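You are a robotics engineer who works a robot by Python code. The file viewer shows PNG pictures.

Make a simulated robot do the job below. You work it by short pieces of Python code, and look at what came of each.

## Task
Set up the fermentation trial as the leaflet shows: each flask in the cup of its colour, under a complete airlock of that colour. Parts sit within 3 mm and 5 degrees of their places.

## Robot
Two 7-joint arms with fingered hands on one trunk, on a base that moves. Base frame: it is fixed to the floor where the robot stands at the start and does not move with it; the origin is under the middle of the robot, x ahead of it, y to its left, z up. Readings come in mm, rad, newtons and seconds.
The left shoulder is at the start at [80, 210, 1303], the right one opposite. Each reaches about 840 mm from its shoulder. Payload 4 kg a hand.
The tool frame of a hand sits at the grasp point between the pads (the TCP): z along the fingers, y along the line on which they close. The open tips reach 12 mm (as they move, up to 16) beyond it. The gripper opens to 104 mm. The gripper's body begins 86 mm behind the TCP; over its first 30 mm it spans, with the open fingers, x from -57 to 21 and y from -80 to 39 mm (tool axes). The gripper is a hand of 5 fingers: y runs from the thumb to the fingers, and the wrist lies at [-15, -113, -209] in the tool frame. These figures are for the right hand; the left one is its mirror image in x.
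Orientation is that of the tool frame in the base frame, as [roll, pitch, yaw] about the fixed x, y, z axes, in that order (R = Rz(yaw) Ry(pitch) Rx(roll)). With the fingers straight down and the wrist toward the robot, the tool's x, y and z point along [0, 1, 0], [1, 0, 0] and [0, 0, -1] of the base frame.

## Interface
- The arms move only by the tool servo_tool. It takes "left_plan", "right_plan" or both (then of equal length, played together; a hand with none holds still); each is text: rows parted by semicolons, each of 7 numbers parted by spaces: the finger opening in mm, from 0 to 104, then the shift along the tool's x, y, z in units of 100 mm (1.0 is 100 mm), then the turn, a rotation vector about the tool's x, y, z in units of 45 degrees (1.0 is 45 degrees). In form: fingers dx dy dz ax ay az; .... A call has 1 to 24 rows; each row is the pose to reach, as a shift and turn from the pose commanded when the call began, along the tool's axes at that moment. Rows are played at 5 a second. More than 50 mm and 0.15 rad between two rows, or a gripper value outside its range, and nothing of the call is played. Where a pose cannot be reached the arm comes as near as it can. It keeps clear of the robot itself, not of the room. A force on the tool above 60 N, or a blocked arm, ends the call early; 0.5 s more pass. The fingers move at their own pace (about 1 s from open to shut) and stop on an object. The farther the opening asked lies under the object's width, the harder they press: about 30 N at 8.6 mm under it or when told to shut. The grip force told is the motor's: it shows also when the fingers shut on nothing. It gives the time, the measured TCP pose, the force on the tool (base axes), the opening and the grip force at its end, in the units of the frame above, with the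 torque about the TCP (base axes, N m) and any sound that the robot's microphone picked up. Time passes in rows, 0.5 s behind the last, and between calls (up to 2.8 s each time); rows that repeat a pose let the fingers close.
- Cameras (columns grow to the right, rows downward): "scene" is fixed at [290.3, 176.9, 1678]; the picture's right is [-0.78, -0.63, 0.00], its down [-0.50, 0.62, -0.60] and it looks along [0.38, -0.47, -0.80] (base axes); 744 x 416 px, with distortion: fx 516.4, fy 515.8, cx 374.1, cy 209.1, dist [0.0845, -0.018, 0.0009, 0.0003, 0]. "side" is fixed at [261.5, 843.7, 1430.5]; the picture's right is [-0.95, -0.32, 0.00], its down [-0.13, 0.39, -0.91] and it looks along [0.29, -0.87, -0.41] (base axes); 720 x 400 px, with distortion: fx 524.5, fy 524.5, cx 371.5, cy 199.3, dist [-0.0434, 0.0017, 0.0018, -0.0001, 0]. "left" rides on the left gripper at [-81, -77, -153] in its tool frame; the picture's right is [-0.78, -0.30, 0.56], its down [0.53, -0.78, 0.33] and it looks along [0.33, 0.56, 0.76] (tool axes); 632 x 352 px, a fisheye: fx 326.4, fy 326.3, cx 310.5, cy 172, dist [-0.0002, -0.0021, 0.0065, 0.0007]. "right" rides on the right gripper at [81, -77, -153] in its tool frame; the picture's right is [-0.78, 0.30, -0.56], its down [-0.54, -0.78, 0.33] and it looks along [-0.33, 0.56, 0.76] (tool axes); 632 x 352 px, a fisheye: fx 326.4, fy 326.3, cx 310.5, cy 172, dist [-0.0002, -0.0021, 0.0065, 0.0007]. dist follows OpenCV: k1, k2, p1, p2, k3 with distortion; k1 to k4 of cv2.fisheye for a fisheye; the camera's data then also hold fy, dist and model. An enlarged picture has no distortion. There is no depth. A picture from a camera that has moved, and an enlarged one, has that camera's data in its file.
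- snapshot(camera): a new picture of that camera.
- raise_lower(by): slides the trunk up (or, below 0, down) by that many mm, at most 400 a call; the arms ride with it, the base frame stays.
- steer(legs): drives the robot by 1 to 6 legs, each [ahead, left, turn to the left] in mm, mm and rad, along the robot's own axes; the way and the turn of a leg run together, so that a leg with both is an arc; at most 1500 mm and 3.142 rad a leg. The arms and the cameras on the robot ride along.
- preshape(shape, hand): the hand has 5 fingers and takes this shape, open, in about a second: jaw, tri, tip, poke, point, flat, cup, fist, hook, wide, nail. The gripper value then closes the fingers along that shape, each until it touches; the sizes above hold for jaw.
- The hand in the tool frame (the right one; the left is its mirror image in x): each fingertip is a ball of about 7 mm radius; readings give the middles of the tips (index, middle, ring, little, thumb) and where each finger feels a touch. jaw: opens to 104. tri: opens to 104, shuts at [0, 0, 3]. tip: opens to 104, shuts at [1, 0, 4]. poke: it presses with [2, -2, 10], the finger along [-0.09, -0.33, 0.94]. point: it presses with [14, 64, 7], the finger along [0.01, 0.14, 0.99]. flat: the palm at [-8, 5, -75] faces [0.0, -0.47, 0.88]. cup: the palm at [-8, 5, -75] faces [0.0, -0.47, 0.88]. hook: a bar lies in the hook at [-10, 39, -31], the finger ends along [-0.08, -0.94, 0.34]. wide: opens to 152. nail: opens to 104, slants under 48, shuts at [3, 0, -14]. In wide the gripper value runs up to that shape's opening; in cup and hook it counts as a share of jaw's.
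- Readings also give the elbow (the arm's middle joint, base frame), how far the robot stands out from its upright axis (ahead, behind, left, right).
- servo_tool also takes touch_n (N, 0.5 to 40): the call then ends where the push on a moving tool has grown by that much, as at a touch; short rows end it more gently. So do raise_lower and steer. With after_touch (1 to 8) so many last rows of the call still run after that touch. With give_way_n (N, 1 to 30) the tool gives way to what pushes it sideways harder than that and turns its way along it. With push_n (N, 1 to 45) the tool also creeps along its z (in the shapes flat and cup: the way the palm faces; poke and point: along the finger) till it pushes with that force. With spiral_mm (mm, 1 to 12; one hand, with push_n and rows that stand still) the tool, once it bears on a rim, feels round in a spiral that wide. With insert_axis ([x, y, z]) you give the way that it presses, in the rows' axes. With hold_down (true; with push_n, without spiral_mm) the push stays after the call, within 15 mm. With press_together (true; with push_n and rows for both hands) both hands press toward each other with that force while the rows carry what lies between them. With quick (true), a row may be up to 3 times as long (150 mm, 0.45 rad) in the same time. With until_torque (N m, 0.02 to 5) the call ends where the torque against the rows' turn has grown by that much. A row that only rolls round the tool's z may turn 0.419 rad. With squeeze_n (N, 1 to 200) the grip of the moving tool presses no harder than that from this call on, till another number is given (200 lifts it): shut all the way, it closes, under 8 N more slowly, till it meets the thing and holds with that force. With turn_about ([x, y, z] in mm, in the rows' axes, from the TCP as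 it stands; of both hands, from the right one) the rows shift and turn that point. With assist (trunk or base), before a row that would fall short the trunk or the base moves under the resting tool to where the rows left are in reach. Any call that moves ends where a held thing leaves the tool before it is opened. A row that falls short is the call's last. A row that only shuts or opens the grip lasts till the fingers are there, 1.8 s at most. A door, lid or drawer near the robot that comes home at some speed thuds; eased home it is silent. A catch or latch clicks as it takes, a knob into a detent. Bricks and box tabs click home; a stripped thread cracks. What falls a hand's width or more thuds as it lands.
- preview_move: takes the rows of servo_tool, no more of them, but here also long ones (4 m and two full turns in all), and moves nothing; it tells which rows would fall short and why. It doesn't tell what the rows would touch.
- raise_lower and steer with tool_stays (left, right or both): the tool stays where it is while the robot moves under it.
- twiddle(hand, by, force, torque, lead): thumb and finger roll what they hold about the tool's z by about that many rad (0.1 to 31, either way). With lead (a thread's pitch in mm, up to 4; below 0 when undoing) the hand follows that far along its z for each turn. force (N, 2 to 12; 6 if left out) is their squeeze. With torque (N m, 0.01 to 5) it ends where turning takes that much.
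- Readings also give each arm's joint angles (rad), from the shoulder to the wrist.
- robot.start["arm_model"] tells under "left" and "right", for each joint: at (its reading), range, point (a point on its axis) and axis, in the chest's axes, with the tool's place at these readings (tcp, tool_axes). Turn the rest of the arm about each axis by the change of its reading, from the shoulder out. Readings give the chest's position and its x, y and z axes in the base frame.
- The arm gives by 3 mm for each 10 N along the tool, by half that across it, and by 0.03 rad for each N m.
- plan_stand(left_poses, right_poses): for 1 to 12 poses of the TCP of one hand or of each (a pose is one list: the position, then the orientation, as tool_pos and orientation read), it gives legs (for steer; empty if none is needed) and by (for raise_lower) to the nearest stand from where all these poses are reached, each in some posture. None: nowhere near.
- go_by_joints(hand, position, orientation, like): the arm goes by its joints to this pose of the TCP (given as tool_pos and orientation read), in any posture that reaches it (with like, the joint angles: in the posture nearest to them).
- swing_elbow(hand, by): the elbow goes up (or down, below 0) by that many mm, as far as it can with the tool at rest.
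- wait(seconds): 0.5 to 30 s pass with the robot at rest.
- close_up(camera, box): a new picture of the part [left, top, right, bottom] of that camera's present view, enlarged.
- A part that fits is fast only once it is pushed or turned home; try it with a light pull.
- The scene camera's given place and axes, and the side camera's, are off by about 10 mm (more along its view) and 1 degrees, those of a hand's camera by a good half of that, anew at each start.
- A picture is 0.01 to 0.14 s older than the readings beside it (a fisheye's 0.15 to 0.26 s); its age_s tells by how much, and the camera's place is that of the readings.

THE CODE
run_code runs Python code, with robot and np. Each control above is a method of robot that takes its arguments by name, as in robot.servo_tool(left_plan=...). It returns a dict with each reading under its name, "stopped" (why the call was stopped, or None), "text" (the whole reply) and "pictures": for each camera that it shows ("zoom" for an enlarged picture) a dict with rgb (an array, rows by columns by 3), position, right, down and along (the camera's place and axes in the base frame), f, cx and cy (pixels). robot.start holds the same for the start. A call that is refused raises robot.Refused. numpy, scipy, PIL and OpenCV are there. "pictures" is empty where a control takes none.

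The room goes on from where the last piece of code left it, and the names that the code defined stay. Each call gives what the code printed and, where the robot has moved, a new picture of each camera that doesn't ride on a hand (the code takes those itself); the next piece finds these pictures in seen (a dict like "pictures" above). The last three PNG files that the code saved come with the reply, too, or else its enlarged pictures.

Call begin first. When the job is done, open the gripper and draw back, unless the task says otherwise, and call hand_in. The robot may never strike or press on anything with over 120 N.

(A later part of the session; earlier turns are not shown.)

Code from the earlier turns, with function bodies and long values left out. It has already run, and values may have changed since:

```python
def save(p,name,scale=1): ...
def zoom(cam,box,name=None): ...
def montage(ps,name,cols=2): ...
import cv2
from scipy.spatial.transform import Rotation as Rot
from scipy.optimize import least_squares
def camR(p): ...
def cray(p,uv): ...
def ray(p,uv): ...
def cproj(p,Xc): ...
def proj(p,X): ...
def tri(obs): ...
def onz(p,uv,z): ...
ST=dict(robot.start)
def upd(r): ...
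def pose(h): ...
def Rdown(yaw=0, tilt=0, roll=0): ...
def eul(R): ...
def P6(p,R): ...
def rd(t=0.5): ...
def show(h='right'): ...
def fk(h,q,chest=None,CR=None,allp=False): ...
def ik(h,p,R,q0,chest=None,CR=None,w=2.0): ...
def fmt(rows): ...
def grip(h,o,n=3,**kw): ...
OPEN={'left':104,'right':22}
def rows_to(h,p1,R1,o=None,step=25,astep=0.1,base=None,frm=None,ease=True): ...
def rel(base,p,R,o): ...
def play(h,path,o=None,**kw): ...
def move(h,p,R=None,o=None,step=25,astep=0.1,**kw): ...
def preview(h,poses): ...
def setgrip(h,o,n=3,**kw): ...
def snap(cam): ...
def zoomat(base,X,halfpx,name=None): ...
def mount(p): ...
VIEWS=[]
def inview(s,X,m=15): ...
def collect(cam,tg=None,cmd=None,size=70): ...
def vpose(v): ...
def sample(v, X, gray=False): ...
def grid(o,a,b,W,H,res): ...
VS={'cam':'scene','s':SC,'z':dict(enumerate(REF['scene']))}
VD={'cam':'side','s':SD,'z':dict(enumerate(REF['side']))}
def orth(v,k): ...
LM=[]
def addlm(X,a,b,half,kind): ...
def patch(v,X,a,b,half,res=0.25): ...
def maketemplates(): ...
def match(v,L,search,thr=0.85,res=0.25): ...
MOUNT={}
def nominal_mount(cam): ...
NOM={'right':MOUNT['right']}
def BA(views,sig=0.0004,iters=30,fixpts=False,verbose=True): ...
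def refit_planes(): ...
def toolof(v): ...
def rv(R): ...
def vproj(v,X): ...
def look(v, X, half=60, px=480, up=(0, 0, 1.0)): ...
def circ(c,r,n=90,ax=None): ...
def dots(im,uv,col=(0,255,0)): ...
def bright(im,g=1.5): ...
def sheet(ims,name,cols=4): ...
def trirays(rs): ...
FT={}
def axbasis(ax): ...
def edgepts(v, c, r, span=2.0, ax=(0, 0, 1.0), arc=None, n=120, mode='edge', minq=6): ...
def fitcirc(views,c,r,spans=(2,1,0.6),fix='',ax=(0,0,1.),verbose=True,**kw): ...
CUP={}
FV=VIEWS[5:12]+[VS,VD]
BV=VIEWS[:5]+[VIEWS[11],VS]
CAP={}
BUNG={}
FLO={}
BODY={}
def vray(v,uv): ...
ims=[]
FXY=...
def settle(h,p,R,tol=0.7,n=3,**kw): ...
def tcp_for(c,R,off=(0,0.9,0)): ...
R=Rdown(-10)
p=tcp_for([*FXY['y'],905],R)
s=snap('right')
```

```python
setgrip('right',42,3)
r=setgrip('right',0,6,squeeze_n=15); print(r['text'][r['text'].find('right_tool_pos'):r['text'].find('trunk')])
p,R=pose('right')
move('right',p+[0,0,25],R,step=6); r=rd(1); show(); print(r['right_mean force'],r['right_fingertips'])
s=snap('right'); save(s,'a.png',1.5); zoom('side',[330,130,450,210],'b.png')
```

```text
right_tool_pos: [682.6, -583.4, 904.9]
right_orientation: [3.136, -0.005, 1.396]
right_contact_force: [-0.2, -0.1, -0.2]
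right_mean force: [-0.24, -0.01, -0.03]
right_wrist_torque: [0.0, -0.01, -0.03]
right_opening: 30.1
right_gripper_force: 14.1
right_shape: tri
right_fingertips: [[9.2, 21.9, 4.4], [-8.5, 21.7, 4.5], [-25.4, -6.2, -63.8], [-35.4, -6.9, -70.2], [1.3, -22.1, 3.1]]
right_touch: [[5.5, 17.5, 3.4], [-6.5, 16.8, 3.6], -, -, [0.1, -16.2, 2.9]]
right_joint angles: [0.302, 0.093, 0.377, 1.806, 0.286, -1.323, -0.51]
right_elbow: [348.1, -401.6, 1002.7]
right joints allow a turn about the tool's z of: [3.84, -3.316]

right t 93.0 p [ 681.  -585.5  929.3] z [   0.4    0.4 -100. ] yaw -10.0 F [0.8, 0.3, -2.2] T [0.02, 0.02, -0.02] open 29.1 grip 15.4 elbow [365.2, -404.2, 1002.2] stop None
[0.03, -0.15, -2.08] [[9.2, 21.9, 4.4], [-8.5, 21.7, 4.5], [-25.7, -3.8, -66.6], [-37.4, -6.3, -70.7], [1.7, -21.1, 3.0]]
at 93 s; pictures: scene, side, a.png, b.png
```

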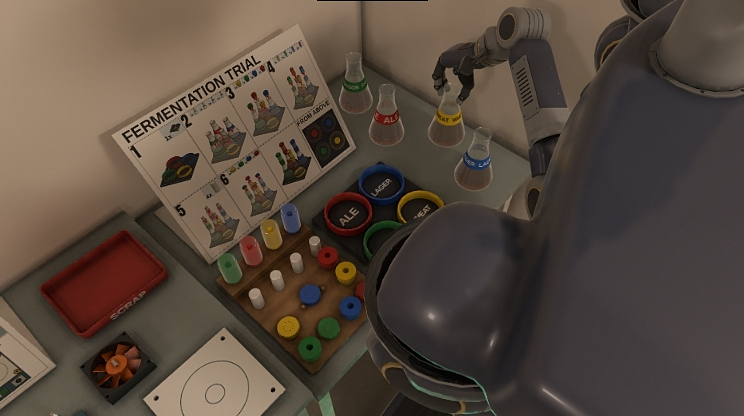

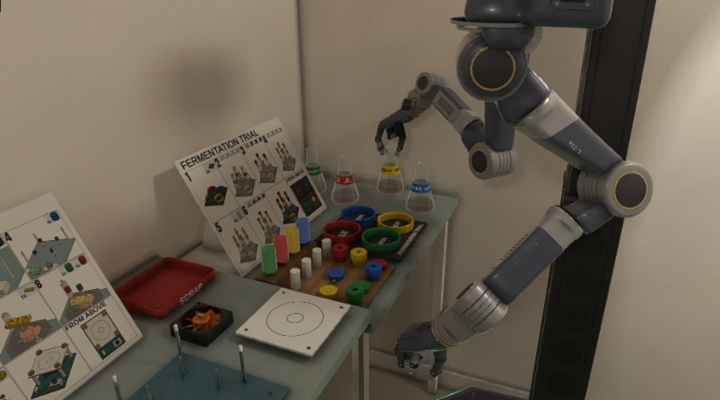

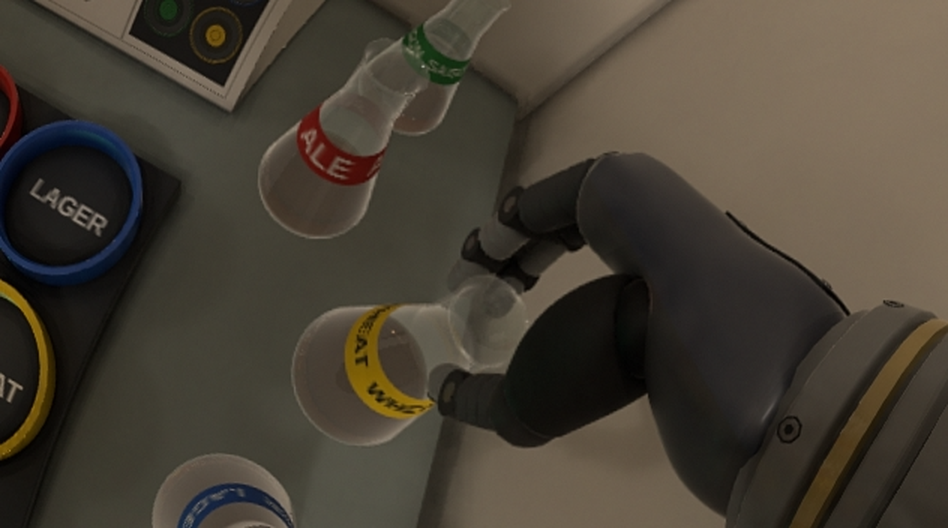

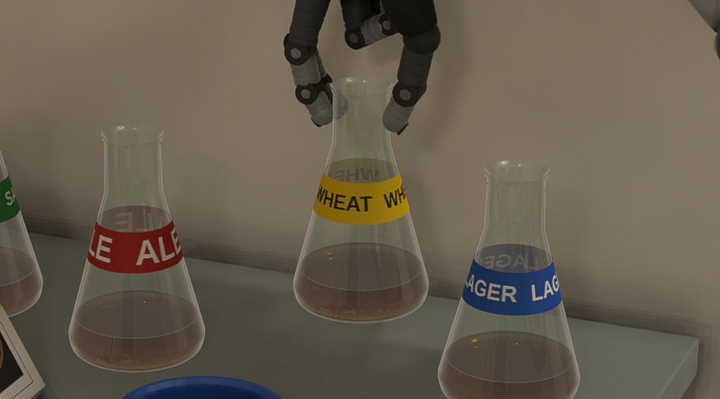

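```python
def newview(cam,targets,lms=True):
    # targets: list of (X, half-size mm)
    s=snap(cam); zs={}
    if cam in MOUNT:
        tp,tR=s['tool']; mp,mR=MOUNT[cam]
        Rg=camR(s)@NOM[cam][1].T; pg=s['position']-Rg@NOM[cam][0]
        tp=0.6*tp+0.4*pg; tR=tR@Rot.from_rotvec(0.4*rv(tR.T@Rg)).as_matrix()
        tc,Rc=tp+tR@mp,tR@mR
    else: tc,Rc=vpose(VS if cam=='scene' else VD)
    v={'cam':cam,'s':s,'z':zs,'tc':tc,'Rc':Rc,'obs':{}}
    s2=dict(s); s2.update(position=tc,right=Rc[:,0],down=Rc[:,1],along=Rc[:,2])
    for i,(X,size) in enumerate(targets):
        if not inview(s2,X,3): continue
        d=np.linalg.norm(np.array(X)-tc); W=s['rgb'].shape[1]
        hp=size*s['f']/d*(1 if cam in MOUNT else 1.8)
        try: zs[i]=zoomat(s2,X,min(max(W/12,hp),150))
        except robot.Refused as e: print(e)
    if lms and cam in MOUNT: locate(v)
    return v
def locate(v,verbose=True):
    obs={}
    for i,L in enumerate(LM):
        if L.get('gone') or not L.get('ok'): continue
        m=match(v,L,3.5,0.88)
        if m: obs[i]=m[0]
    v['obs']=obs
    if not obs: 
        if verbose: print('  no landmarks'); 
        return
    X=np.array([LM[i]['X'] for i in obs]); od=np.array(list(obs.values())); t0,R0=v['tc'],v['Rc']
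    mp,mR=MOUNT[v['cam']]; tp0,tR0=t0-R0@mR.T@mp,R0@mR.T
    def cam(x):
        tR=tR0@Rot.from_rotvec(x[3:]/1000).as_matrix(); return tp0+x[:3]+tR@mp,tR@mR
    def f(x):
        t,R=cam(x); d=(X-t)@R; d/=np.linalg.norm(d,axis=1)[:,None]; r=(d-od)/0.0002
        n=np.linalg.norm(r,axis=1)+1e-9; r=r*(np.sqrt(9*np.log1p(n**2/9))/n)[:,None]
        return np.r_[r.ravel(),x[:3]/0.5,x[3:]/1.2]
    def f0(x):
        t,R=cam(x); d=(X-t)@R; d/=np.linalg.norm(d,axis=1)[:,None]
        return np.r_[((d-od)/0.0005).ravel(),x[:3]/0.5,x[3:]/1.2]
    s=least_squares(f0,np.zeros(6),loss='soft_l1'); s=least_squares(f,s.x); v['tc'],v['Rc']=cam(s.x)
    if verbose: print('  located with',len(obs),'corr',s.x,'rms',round(float(np.sqrt((s.fun[:-6]**2).mean())),2))
def fitmodel(views,c,model,ax=(0,0,1.),spans=(3,1.5,0.8,0.5),tiltsd=0.05,verbose=True,zsd=None):
    # model: list of (height above ref, radius, kwargs for edgepts)
    ax=np.array(ax,float); x=np.r_[c,ax[0]/ax[2]*100,ax[1]/ax[2]*100].astype(float); x0=x.copy()
    def A(x): a=np.array([x[3]/100,x[4]/100,1]); return a/np.linalg.norm(a)
    for sp in spans:
        O=[];D=[];Hh=[];Rr=[];I=[]
        for iv,v in enumerate(views):
            for im_,(h,r,kw) in enumerate(model):
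                kw=dict(kw); cams=kw.pop('cams',None); msp=kw.pop('maxspan',99)
                if cams and v['cam'] not in cams: continue
                if sp>msp: continue
                o,d=edgepts(v,x[:3]+h*A(x),r,sp,A(x),**kw)
                O+=[o]*len(d);D+=list(d);Hh+=[h]*len(d);Rr+=[r]*len(d);I+=[iv*10+im_]*len(d)
        O,D,Hh,Rr,I=map(np.array,(O,D,Hh,Rr,I))
        if len(D)<10: print('too few edges'); return None,None
        def f(y):
            a=A(y); C=y[:3]+Hh[:,None]*a; P=O+D*(((C-O)@a)/(D@a))[:,None]-C; n=np.linalg.norm(P,axis=1)
            tg=np.cross(a,P/n[:,None]); w=np.abs(D@a)/np.linalg.norm(np.cross(tg,D),axis=1)
            return np.r_[(n-Rr)*w,(y[3:]-x0[3:])/100/tiltsd*0.3,0 if zsd is None else (y[2]-x0[2])/zsd*0.5]
        s=least_squares(f,x,loss='cauchy',f_scale=0.15*max(sp,0.8)); x=s.x
    e=s.fun[:-3]
    if verbose: print('  model',np.round(x[:3],2).tolist(),'tilt deg',np.degrees(x[3:]/100).round(2).tolist(),'inliers',{int(i):f'{(np.abs(e[I==i])<0.25).sum()}/{(I==i).sum()}' for i in np.unique(I)})
    return x[:3],A(x)
def overlay(views,c,ax,model,name='a.png',aim=None,half=60,extra=(),px=600):
    ims=[]
    for v in views:
        im,pj,_=look(v,c if aim is None else aim,half,px); im=bright(im)
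        for m in model: dots(im,pj(circ(c+m[0]*ax,m[1],36,ax)))
        for cc,r in extra: dots(im,pj(circ(cc,r,36)),(255,0,255))
        ims.append(im)
    sheet(ims,name,min(3,len(ims)))
# flask model, heights above its base (base taken 140 below the lip)
FM=[(86.1,22.9,dict(arc=(0.2,1))),(62.2,29.3,dict(arc=(0.2,1))),(140,18.85,dict(mode='ridge',minq=3,maxspan=1))]
move('right',[683,-585,1072],Rdown(-10),step=18)
move('right',[603,-372.5,1072],Rdown(0),step=18)
R=Rdown(0); move('right',[602,-372.5,956],R,step=15); rd(); show()
p,_=pose('right'); c0=p+[0.9,0,-124]
vr=newview('right',[(c0+[0,0,40],60),(c0+[0,0,110],45),([610,-269,796],50),([712,-380,796],50),([720,-277,796],50)])
vs=newview('side',[(c0+[0,0,20],30),(c0+[0,0,100],30)])
c,ax=fitmodel([vr,vs],c0,FM)
overlay([vr,vs],c,ax,FM+[(12,42.5)],aim=c+[0,0,55],half=95,extra=[(CUP['y'][:3],48.9)],px=800)
```

```text
STOPPED stopped in row 10 (right hand): the arm was blocked (forearm on something outside); the commanded pose is now the measured one
right t 102.2 p [ 603.  -366.5  975.3] z [  -0.2    0.5 -100. ] yaw 0.1 F [-0.4, -0.6, -2.8] T [0.0, -0.01, 0.04] open 29.7 grip 14.9 elbow [304.4, -597.5, 1076.1] stop None
  located with 9 corr [ 0.1 -1.  -0.5 -0.1 -0.4  0.2] rms 0.29
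  model [604.75, -364.35, 849.45] tilt deg [0.27, -2.21] inliers {0: '53/53', 1: '53/53', 2: '62/83', 10: '23/25', 11: '31/32', 12: '28/31'}
at 102 s; hardest press of base, trunk or arm so far: 42 N; pictures: scene, side, a.png
```

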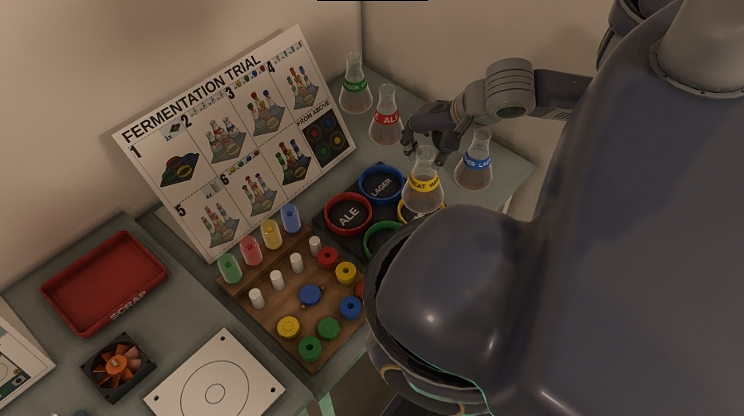

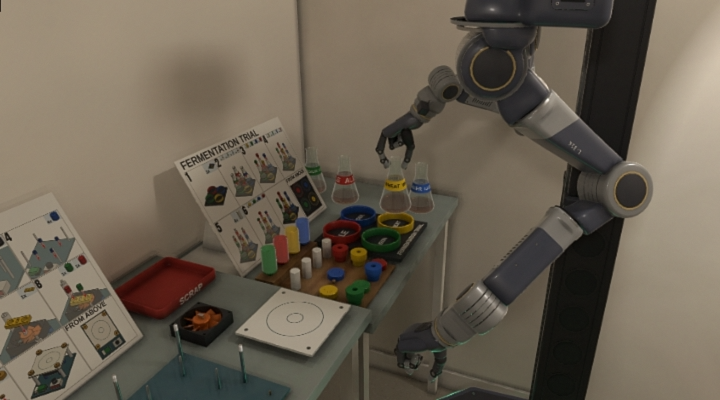

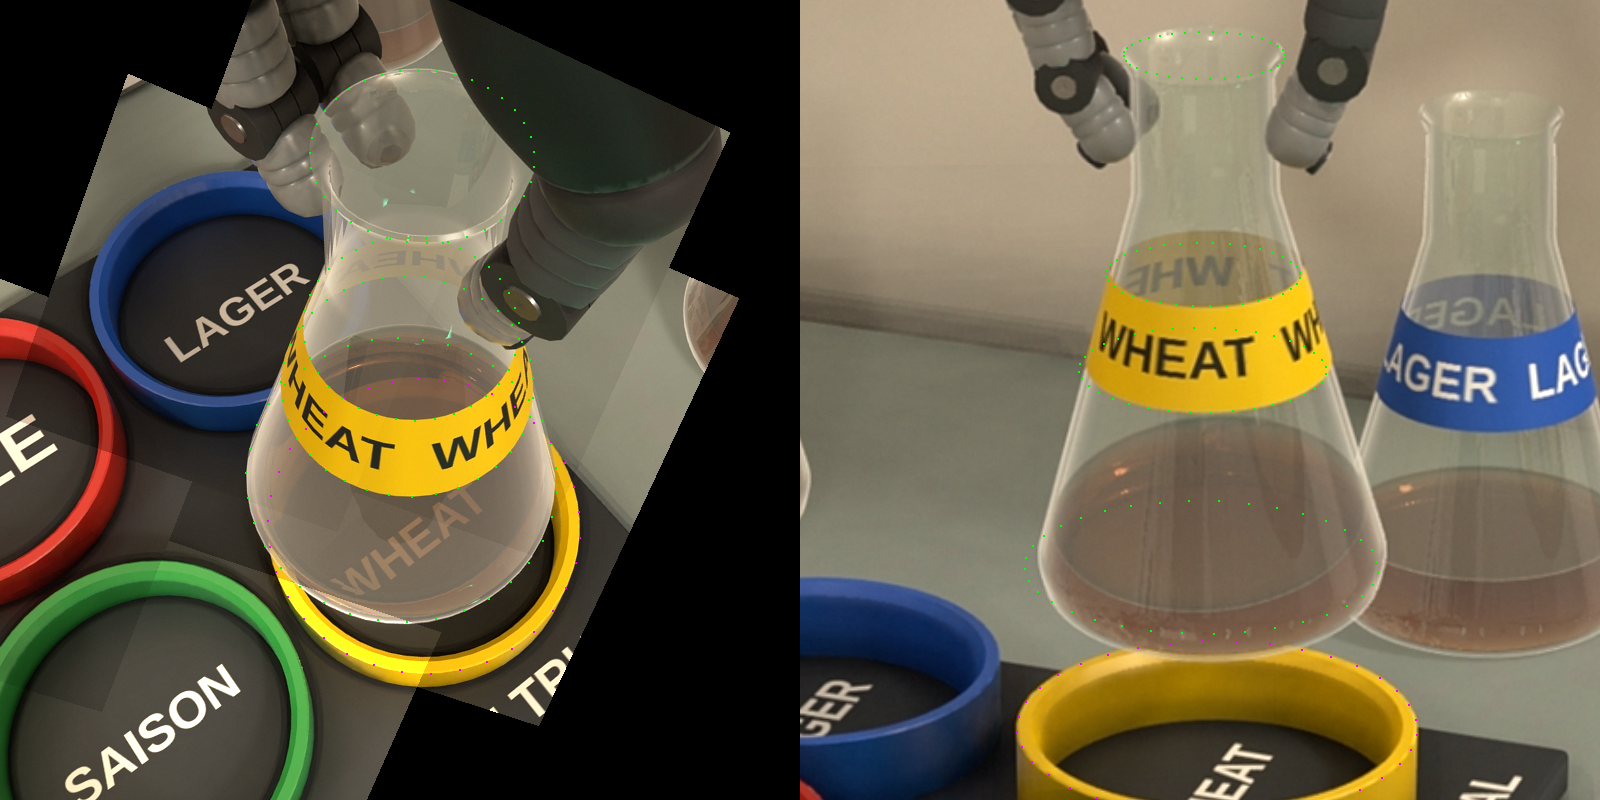

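```python
r=rd(); print(r['text'])
q=np.array(ST['right_joint angles']); print(fk('right',q,allp=True)[2])
# wall position from the floor line and table corner
def vonz(v,uv,z):
    o,d=vray(v,uv); return o+d*(z-o[2])/d[2]
print('table corners',vonz(VS,(536,163.5),781),vonz(VS,(363.5,65),781),vonz(VD,(458,197),781))
print('skirting foot',vonz(VS,(475,305),0),vonz(VS,(625,414),0),vonz(VD,(371,372),0),vonz(VD,(500,399),0))
print('legs',vonz(VS,(468,314),0),vonz(VD,(432,393),0))
sl=snap('left'); save(sl,'a.png',1.5)
```

```text
t: 102.8
left_tool_pos: [418.5, 72.6, 720.8]
left_orientation: [3.141, 0.0, 1.223]
left_contact_force: [-0.5, 0.4, 0.0]
left_mean force: [0.19, 0.27, -0.11]
left_wrist_torque: [0.0, 0.02, 0.01]
left_opening: 30.5
left_gripper_force: 0.1
left_shape: tri
left_fingertips: [[-8.8, 21.4, 4.3], [7.8, 22.0, 3.2], [24.3, -6.9, -55.4], [36.2, -8.2, -61.4], [0.0, -22.0, 2.0]]
left_joint angles: [0.216, -0.777, 0.412, 1.604, 1.23, -0.778, -1.689]
left_elbow: [131.4, -35.0, 1101.7]
right_tool_pos: [602.9, -366.5, 975.4]
right_orientation: [-3.14, -0.005, 1.572]
right_contact_force: [-0.5, 0.1, -1.8]
right_mean force: [-0.43, 0.13, -2.14]
right_wrist_torque: [-0.01, 0.01, 0.01]
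right_opening: 29.7
right_gripper_force: 15.3
right_shape: tri
right_fingertips: [[9.2, 21.9, 4.4], [-8.5, 21.5, 3.4], [-25.7, -3.8, -66.6], [-37.4, -6.3, -70.7], [0.2, -21.7, 3.4]]
right_touch: [[6.0, 18.1, 3.5], [-7.4, 18.3, 3.2], -, -, [0.6, -17.4, 2.8]]
right_joint angles: [1.665, 0.672, -2.171, 2.365, 0.119, -1.422, 0.775]
right_elbow: [304.4, -597.5, 1076.1]
the right forearm leant on something, up to 5 N
trunk travel left (down, up): [-677.0, 163.0]
robot x, y, heading: [266.1, -189.3, -0.013]
stands out: [401.0, 270.0, 365.0, 473.0]
chest position: [265.0, -192.5, 1301.6]
chest axes: [[1.0, -0.0085, -0.0006], [0.0085, 1.0, -0.0008], [0.0006, 0.0008, 1.0]]
hardest press of base, trunk or arm so far: 42 N
stops so far: 1
[[ 340.7 -402.6 1372. ]
 [ 340.7 -402.8 1302. ]
 [ 335.  -458.5 1231.6]
 [ 304.5 -595.8 1074.3]
 [ 355.6 -525.8 1120.3]
 [ 488.7 -384.9 1183.9]
 [ 530.9 -384.5 1128. ]]
table corners [ 482.8 -657.1  781. ] [1010.3 -691.7  781. ] [ 482.  -657.1  781. ]
skirting foot [ 510.7 -661.4    0. ] [ -28.7 -631.2    0. ] [ 770.  -657.1    0. ] [ 277.4 -671.7    0. ]
legs [ 512.2 -617.3    0. ] [ 520.2 -623.3    0. ]
at 103 s; hardest press of base, trunk or arm so far: 42 N; pictures: scene, side, a.png
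```

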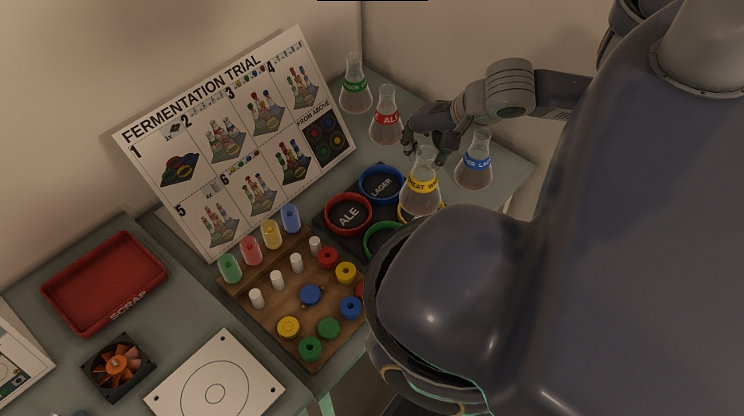

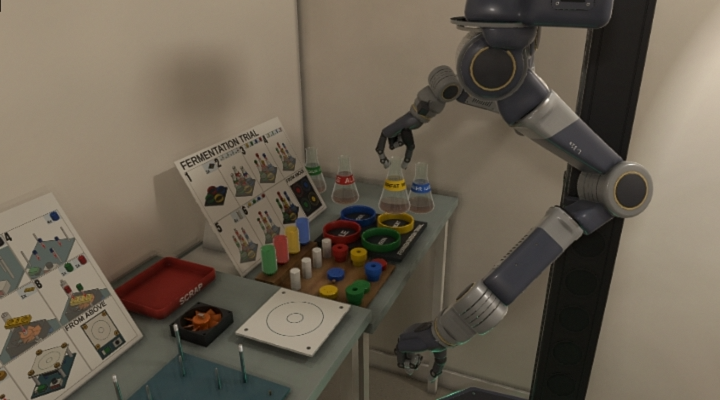

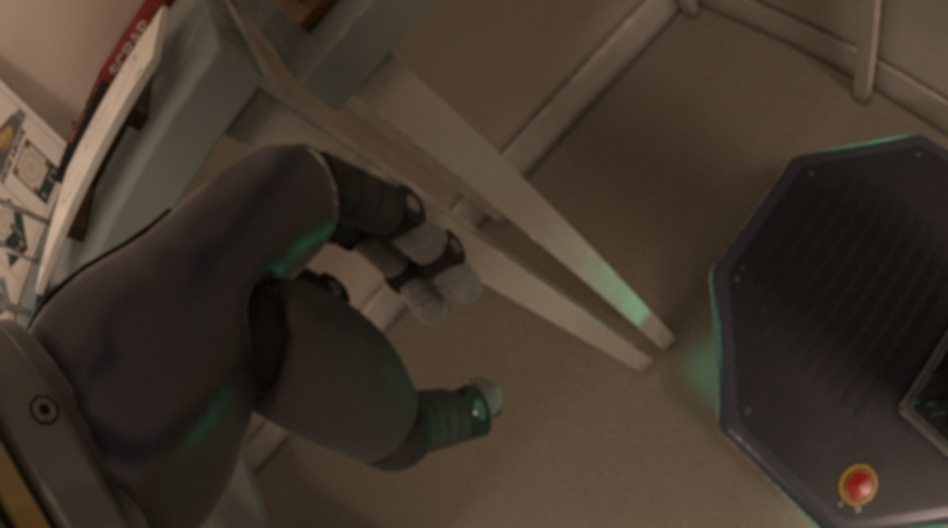

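```python
r=upd(robot.swing_elbow(hand='right',by=-45)); show(); print(r['text'][r['text'].find('right_joint'):])
print('legs', onz(sl,(668/1.5,342/1.5),0), onz(sl,(645/1.5,365/1.5),0),onz(sl,(865/1.5,98/1.5),0))
```

```text
right t 103.6 p [ 602.4 -369.8  973.3] z [  -0.2    0.7 -100. ] yaw 0.2 F [0.5, 0.2, -2.2] T [0.01, -0.02, -0.01] open 29.7 grip 14.7 elbow [285.3, -561.1, 1053.8] stop None
right_joint angles: [1.826, 0.55, -2.243, 2.365, 0.077, -1.433, 0.623]
right_elbow: [285.3, -561.1, 1053.8]
right hand out of reach, approached as far as the arm can: row 1
the right forearm leant on something, up to 5 N
trunk travel left (down, up): [-677.0, 163.0]
robot x, y, heading: [266.1, -189.4, -0.013]
stands out: [401.0, 270.0, 365.0, 436.0]
chest position: [263.6, -192.5, 1301.7]
chest axes: [[1.0, -0.0085, -0.0003], [0.0085, 1.0, -0.0002], [0.0003, 0.0002, 1.0]]
hardest press of base, trunk or arm so far: 42 N
stops so far: 1
legs [558.8  11.9   0. ] [563.5  70.4   0. ] [ 512.3 -629.1    0. ]
at 104 s; hardest press of base, trunk or arm so far: 42 N; pictures: scene, side
```

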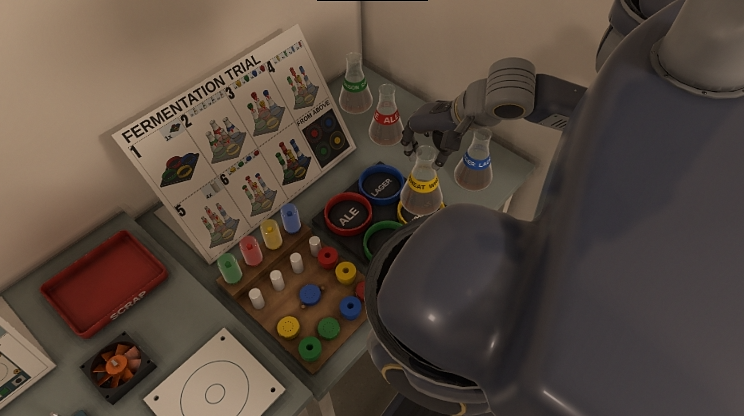

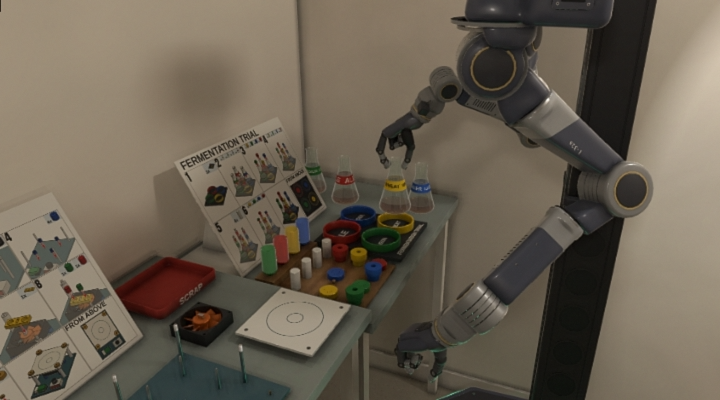

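```python
r=upd(robot.steer(legs=[[-70,72,0]],tool_stays='right',touch_n=15)); show(); print(r['text'][r['text'].find('right_joint'):])
r=upd(robot.swing_elbow(hand='right',by=-70)); show(); print(r['text'][r['text'].find('right_joint'):])
def wallgap():
    e=np.array(ST['right_elbow']); return e[1]-68-(-662-(e[0]-300)*0.065)
def play(h,path,o=None,chunk=24,**kw):
    if o is None:o=OPEN[h]
    OPEN[h]=o
    base=pose(h)
    while path:
        n=len(path); k=n if n<=chunk else int(np.ceil(n/np.ceil(n/chunk)))
        seg,path=path[:k],path[k:]
        r=upd(robot.servo_tool(**{h+'_plan':fmt([rel(base,p,R,o) for p,R in seg])},**kw))
        for ln in r['text'].split('\n'):
            if 'leant' in ln or 'out of reach' in ln or 'sound' in ln or 'heard' in ln: print('  !',ln)
        if r['stopped']:
            print('STOPPED',r['stopped']); return r
        if h=='right' and wallgap()<70: raise RuntimeError(f'elbow near wall {ST["right_elbow"]}')
        base=seg[-1]
    return r
def travel(h,p,R=None,step=15,leg=90,**kw):
    p0,R0=pose(h); R=R0 if R is None else R; p=np.array(p,float); a=rv(R0.T@R)
    n=max(1,int(np.ceil(max(np.linalg.norm(p-p0)/leg,np.linalg.norm(a)/0.6))))
    for i in range(1,n+1):
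        r=move(h,p0+(p-p0)*i/n,R0@Rot.from_rotvec(a*i/n).as_matrix(),step=step,**kw)
        if r['stopped']: raise RuntimeError(r['stopped'])
    return r
print(wallgap())
```

```text
right t 106.4 p [ 604.7 -368.5  972.8] z [   0.1    0.4 -100. ] yaw -0.3 F [0.0, 0.0, -1.5] T [0.0, 0.0, 0.01] open 29.5 grip 14.9 elbow [242.3, -480.2, 1042.3] stop None
right_joint angles: [1.642, 0.517, -1.7, 2.142, 0.37, -1.381, 0.309]
right_elbow: [242.3, -480.2, 1042.3]
trunk travel left (down, up): [-677.0, 163.0]
robot x, y, heading: [193.3, -116.4, -0.01]
stands out: [472.0, 270.0, 364.0, 428.0]
chest position: [196.1, -121.3, 1301.8]
chest axes: [[1.0, -0.0085, -0.0008], [0.0085, 1.0, 0.0009], [0.0008, -0.0009, 1.0]]
hardest press of base, trunk or arm so far: 42 N
stops so far: 1
right t 107.4 p [ 604.8 -367.5  973.8] z [   0.3    0.4 -100. ] yaw -0.4 F [-0.3, 0.1, -2.2] T [-0.02, -0.01, 0.0] open 29.5 grip 15.4 elbow [245.3, -380.9, 1008.6] stop None
right_joint angles: [1.707, 0.175, -1.569, 2.142, 0.229, -1.484, -0.021]
right_elbow: [245.3, -380.9, 1008.6]
right hand out of reach, approached as far as the arm can: row 1
trunk travel left (down, up): [-677.0, 163.0]
robot x, y, heading: [193.4, -116.5, -0.01]
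stands out: [472.0, 270.0, 365.0, 314.0]
chest position: [195.8, -119.9, 1302.1]
chest axes: [[1.0, -0.0085, -0.0008], [0.0085, 1.0, -0.0002], [0.0008, 0.0002, 1.0]]
hardest press of base, trunk or arm so far: 42 N
stops so far: 1
209.54449999999997
at 107 s; hardest press of base, trunk or arm so far: 42 N; pictures: scene, side
```

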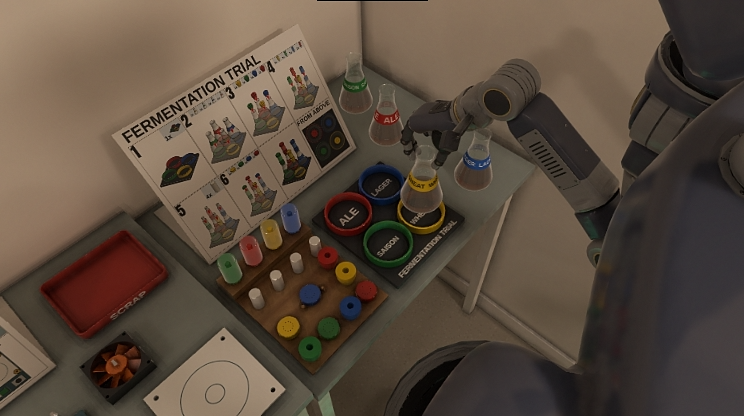

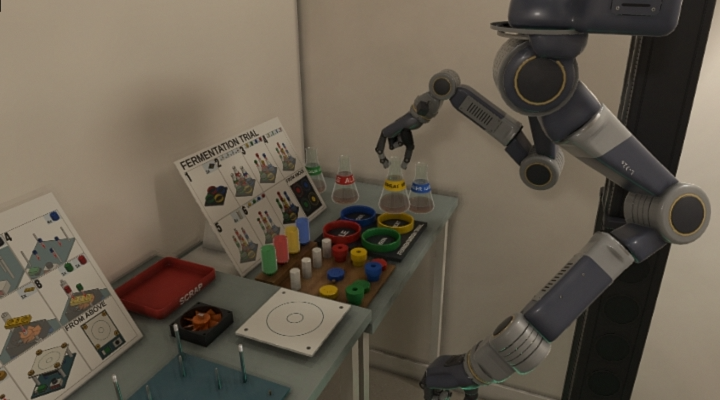

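```python
TRAYT=[([610,-269,796],45),([712,-380,796],45),([720,-277,796],45),([545,-290,796],50),([603,-372,796],45)]
LEAFT=[([880,-380,850],60),([890,-250,850],60)]
def meas_flask(c0,ax=(0,0,1.),name='a.png',cup=None):
    vr=newview('right',[(c0+[0,0,50],55),(c0+[0,0,115],40)]+TRAYT[:4]+LEAFT[:1])
    vs=newview('side',[(c0+[0,0,20],30),(c0+[0,0,110],30)])
    vc=newview('scene',[(c0+[0,0,20],30),(c0+[0,0,110],30)])
    c,ax=fitmodel([vr,vs,vc],c0,FM,ax)
    overlay([vr,vs,vc],c,ax,FM+[(11,42.2)],name,aim=c+[0,0,55],half=95,extra=[] if cup is None else [(CUP[cup][:3],48.9)],px=620)
    return c,ax,[vr,vs,vc]
rd(); p,R=pose('right')
c,ax,vv=meas_flask(p+[0.9,2,-126],cup='y')
for v in vv: fitmodel([v],c,FM,ax)
print(toolof(vv[0])[0],p)
```

```text
located with 18 corr [-0.1 -1.6 -0.1  0.4 -1.   0.3] rms 0.3
  model [602.75, -362.89, 849.18] tilt deg [2.49, -0.63] inliers {0: '9/19', 1: '8/12', 2: '31/43', 10: '7/7', 11: '10/10', 12: '21/23', 20: '7/9', 21: '6/9', 22: '23/35'}
  model [602.52, -355.79, 853.15] tilt deg [1.36, -4.48] inliers {0: '11/18', 1: '8/13', 2: '26/35'}
  model [598.15, -355.34, 844.88] tilt deg [6.96, -10.78] inliers {0: '14/14', 1: '13/13', 2: '26/27'}
  model [555.56, -275.79, 1010.19] tilt deg [-7.32, 12.06] inliers {0: '14/19', 1: '17/21', 2: '25/34'}
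[ 604.5 -369.5  973.8] [ 604.8 -367.8  973.9]
at 108 s; hardest press of base, trunk or arm so far: 42 N; pictures: scene, side, a.png
```

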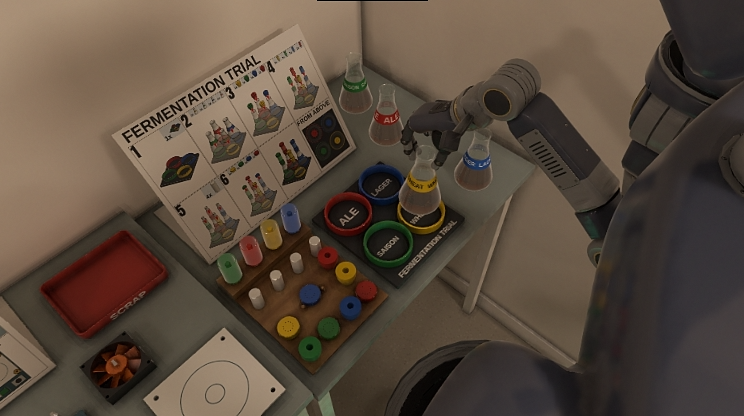

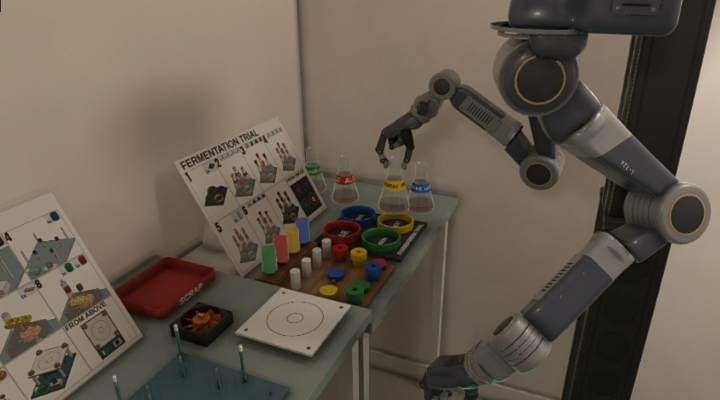

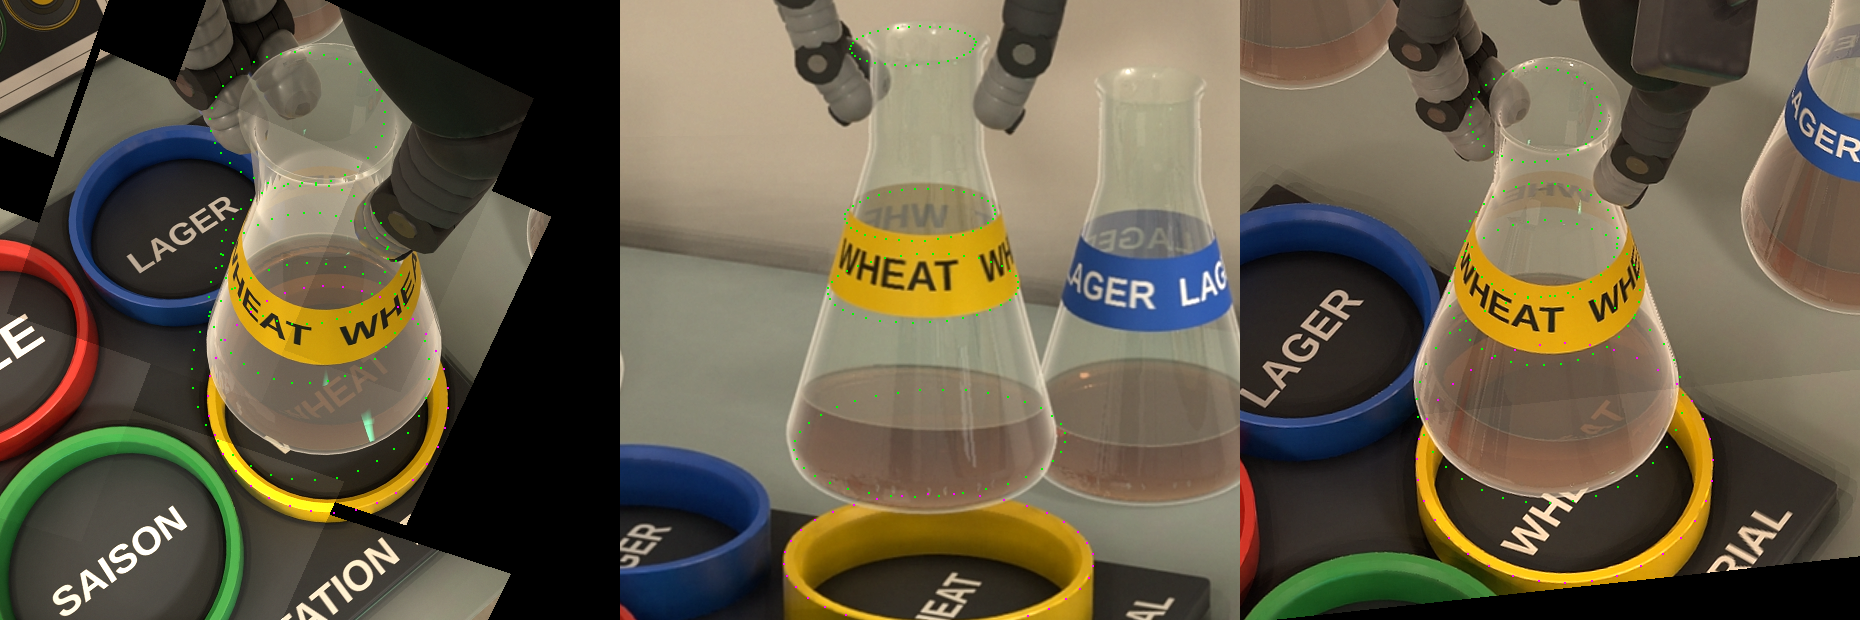

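```python
def bandcent(p,box=None):
    hsv=cv2.cvtColor(p['rgb'],cv2.COLOR_RGB2HSV); m=(hsv[...,0]>15)&(hsv[...,0]<32)&(hsv[...,1]>170)&(hsv[...,2]>90)
    y,x=np.nonzero(m); return np.percentile(x,[1,99]),np.percentile(y,[1,99])
for i in range(8):
    r=rd(0.5 if i<5 else 2); z=zoom('scene',[370,130,494,199]); print(r['t'],bandcent({'rgb':z['rgb'][250:,200:500]}),r['right_wrist_torque'],r['right_contact_force'],r['right_fingertips'][4],r['right_tool_pos'])
save(z,'a.png')
```

```text
108.4 (array([ 29., 205.]), array([ 10., 120.])) [-0.04, 0.01, 0.01] [0.0, -0.6, -2.3] [0.5, -22.0, 3.0] [604.8, -367.8, 973.9]
109.0 (array([ 24., 199.]), array([ 13. , 123.6])) [0.02, -0.02, -0.03] [-0.1, -0.1, -1.9] [0.5, -22.0, 3.0] [604.8, -367.8, 973.9]
109.5 (array([ 31., 207.]), array([ 10., 119.])) [-0.02, 0.0, -0.01] [0.2, -0.4, -1.5] [-0.1, -22.7, 3.2] [604.8, -367.8, 973.9]
110.0 (array([ 25., 201.]), array([ 12., 122.])) [0.03, -0.02, 0.01] [-0.1, 0.5, -1.6] [-0.1, -22.7, 3.2] [604.8, -367.8, 973.9]
110.5 (array([ 30., 205.]), array([ 10.3, 119.7])) [-0.01, 0.0, 0.01] [-0.5, 0.0, -2.3] [-0.1, -22.7, 3.2] [604.8, -367.8, 973.9]
112.5 (array([ 27., 202.]), array([ 12., 121.])) [0.02, 0.01, -0.01] [-0.4, 0.1, -1.8] [0.4, -21.4, 3.6] [604.8, -367.7, 973.9]
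114.5 (array([ 25., 201.]), array([ 12., 122.])) [0.02, -0.04, 0.01] [-0.1, -0.7, -1.8] [0.3, -22.2, 2.6] [604.8, -367.7, 973.9]
116.5 (array([ 26., 201.]), array([ 12., 122.])) [0.03, -0.01, 0.0] [0.1, -0.3, -2.2] [0.3, -22.2, 2.6] [604.8, -367.8, 973.9]
at 116 s; hardest press of base, trunk or arm so far: 42 N; pictures: scene, side, a.png
```

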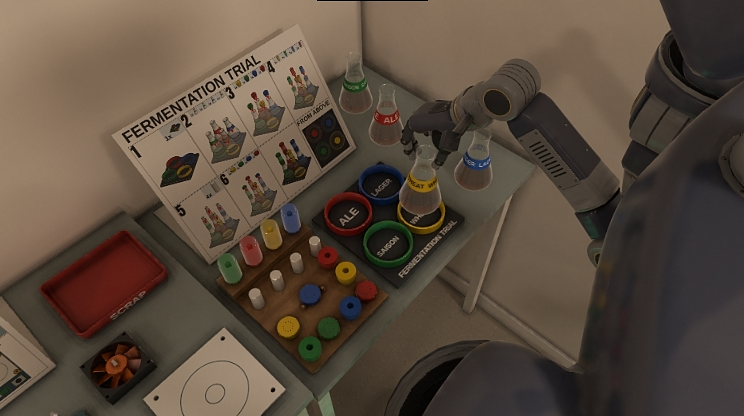

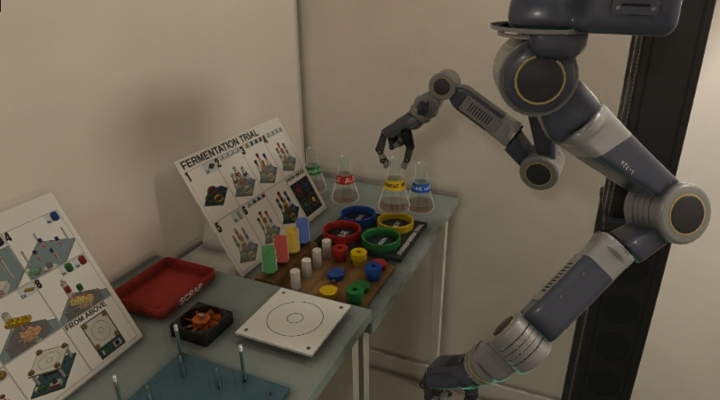

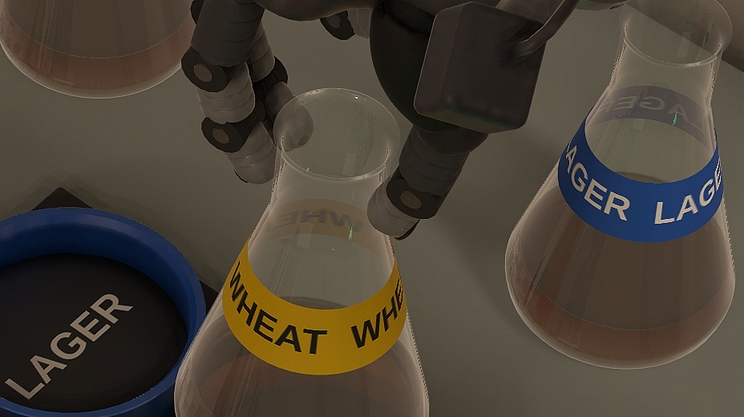

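```python
from scipy.ndimage import map_coordinates
def coarse(views,c,model,ax=(0,0,1.),rng=(6,6,4),st=0.75,blur=0.5):
    ax=np.array(ax,float)/np.linalg.norm(ax); c=np.array(c,float)
    g=np.array(np.meshgrid(*[np.arange(-r,r+1e-6,st) if r>0 else [0.] for r in rng])).reshape(3,-1).T; S=np.zeros(len(g))
    hs=[m[0] for m in model]; mid=c+ax*np.mean([min(hs),max(hs)]); half=max(m[1] for m in model)+(max(hs)-min(hs))/2+15
    for v in views:
        px=int(half*2/0.25); im,pj,_=look(v,mid,half,px); imf=im.astype(np.float32); ok=cv2.erode((im.sum(2)>0).astype(np.uint8),np.ones((9,9)))
        b=cv2.GaussianBlur(imf,(0,0),blur/0.25); gx=cv2.Sobel(b,cv2.CV_32F,1,0)*ok[...,None]; gy=cv2.Sobel(b,cv2.CV_32F,0,1)*ok[...,None]
        u0=pj(mid)[0]; sh=pj(mid+g)-u0
        for h,r,kw in model:
            if kw.get('mode')=='ridge' or (kw.get('cams') and v['cam'] not in kw['cams']): continue
            P=circ(c+h*ax,r,72,ax); U=pj(P); T=np.roll(U,-1,0)-np.roll(U,1,0); N=np.c_[T[:,1],-T[:,0]]; N/=np.linalg.norm(N,axis=1)[:,None]
            hh=v['tc']-c; hh-=ax*(hh@ax); hh/=np.linalg.norm(hh); cs=((P-c-h*ax)@hh)/r; arc=kw.get('arc',(-1,1)); m=(cs>=arc[0])&(cs<=arc[1])
            UU=np.clip(np.round(U[m][None]+sh[:,None]).astype(int),0,px-1)
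            G=gx[UU[...,1],UU[...,0]]*N[m][None,:,0:1]+gy[UU[...,1],UU[...,0]]*N[m][None,:,1:2]
            S+=np.sqrt(np.linalg.norm(G,axis=2)).mean(1)
    return c+g[S.argmax()]
def meas_flask(c0,ax=(0,0,1.),name='a.png',cup=None,cams=('right','side','scene')):
    vv=[]
    if 'right' in cams: vv.append(newview('right',[(c0+[0,0,50],55),(c0+[0,0,115],40)]+TRAYT[:4]+LEAFT[:1]))
    for cam in('side','scene'):
        if cam in cams: vv.append(newview(cam,[(c0+[0,0,20],30),(c0+[0,0,110],30)]))
    c=coarse(vv,c0,FM,ax); c,ax=fitmodel(vv,c,FM,ax,spans=(1.5,1,0.8,0.5))
    overlay(vv,c,ax,FM+[(11,42.2)],name,aim=c+[0,0,55],half=95,extra=[] if cup is None else [(CUP[cup][:3],48.9)],px=620)
    return c,ax,vv
rd(10); p,R=pose('right')
c,ax,vv=meas_flask(p+[0.9,0,-126],cup='y')
tp,tR=toolof(vv[0]); print(tp,p,'in tool',tR.T@(c-tp),'neck',tR.T@(c+ax*122-tp))
```

```text
located with 18 corr [-0.1 -1.4 -0.1 -0.2 -1.2  0.4] rms 0.28
  model [605.97, -369.86, 848.21] tilt deg [0.01, -0.44] inliers {0: '51/51', 1: '52/52', 2: '72/82', 10: '33/35', 11: '43/46', 12: '23/29', 20: '30/49', 21: '9/15', 22: '100/109'}
[ 604.7 -369.2  973.7] [ 604.8 -367.7  973.9] in tool [ -1.    1.1 125.5] neck [-1.6  1.3  3.5]
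at 126 s; hardest press of base, trunk or arm so far: 42 N; pictures: scene, side, a.png
```

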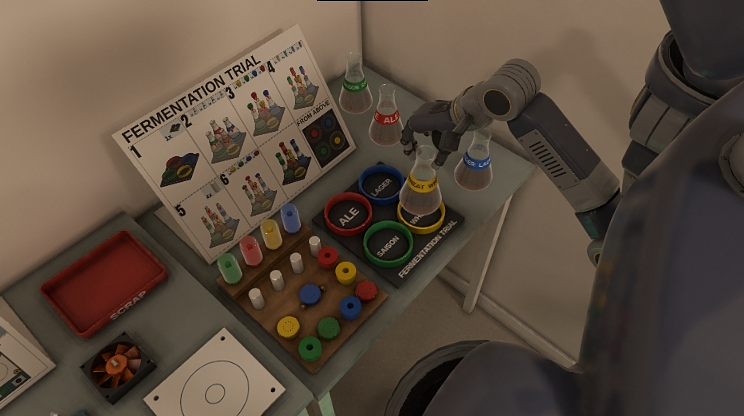

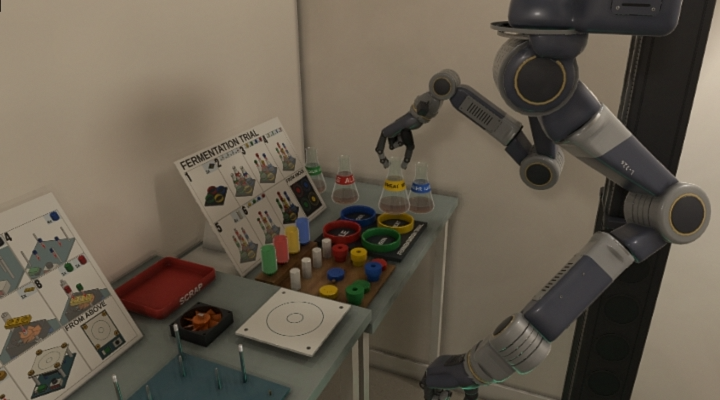

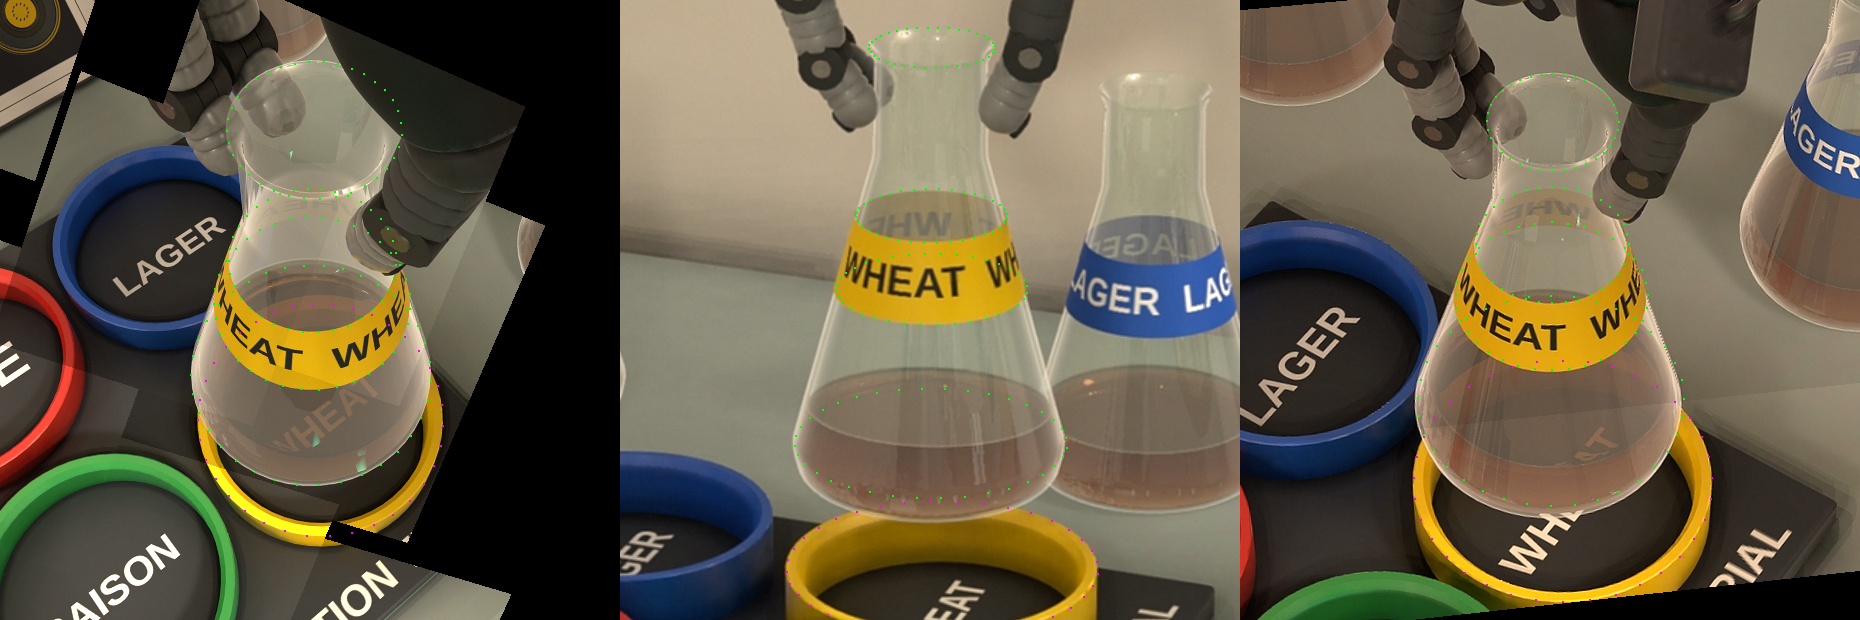

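```python
def shift(h,d,step=4,dR=None,pad=0,**kw):
    p,R=pose(h); R1=R if dR is None else dR@R
    path=rows_to(h,p+np.array(d,float),R1,step=step); path+=[path[-1]]*pad
    return play(h,path,**kw)
d=np.r_[CUP['y'][:2]-c[:2],820-c[2]]; shift('right',d); rd(3); show()
c,ax,vv=meas_flask(c+d,cup='y'); print('err',c[:2]-CUP['y'][:2])
```

```text
right t 131.9 p [ 600.9 -371.9  946.5] z [   0.2    0.5 -100. ] yaw -0.3 F [-0.3, -0.2, -2.1] T [0.05, -0.03, -0.02] open 28.7 grip 15.0 elbow [221.8, -464.9, 1037.4] stop None
  located with 19 corr [ 0.1 -0.5 -0.4  0.  -0.1 -0.3] rms 0.88
  model [604.15, -371.33, 820.09] tilt deg [-0.75, -1.29] inliers {0: '52/52', 1: '52/52', 2: '71/81', 10: '44/47', 11: '53/53', 12: '31/34', 20: '52/52', 21: '52/52', 22: '92/105'}
err [1.1 1.2]
at 132 s; hardest press of base, trunk or arm so far: 42 N; pictures: scene, side, a.png
```

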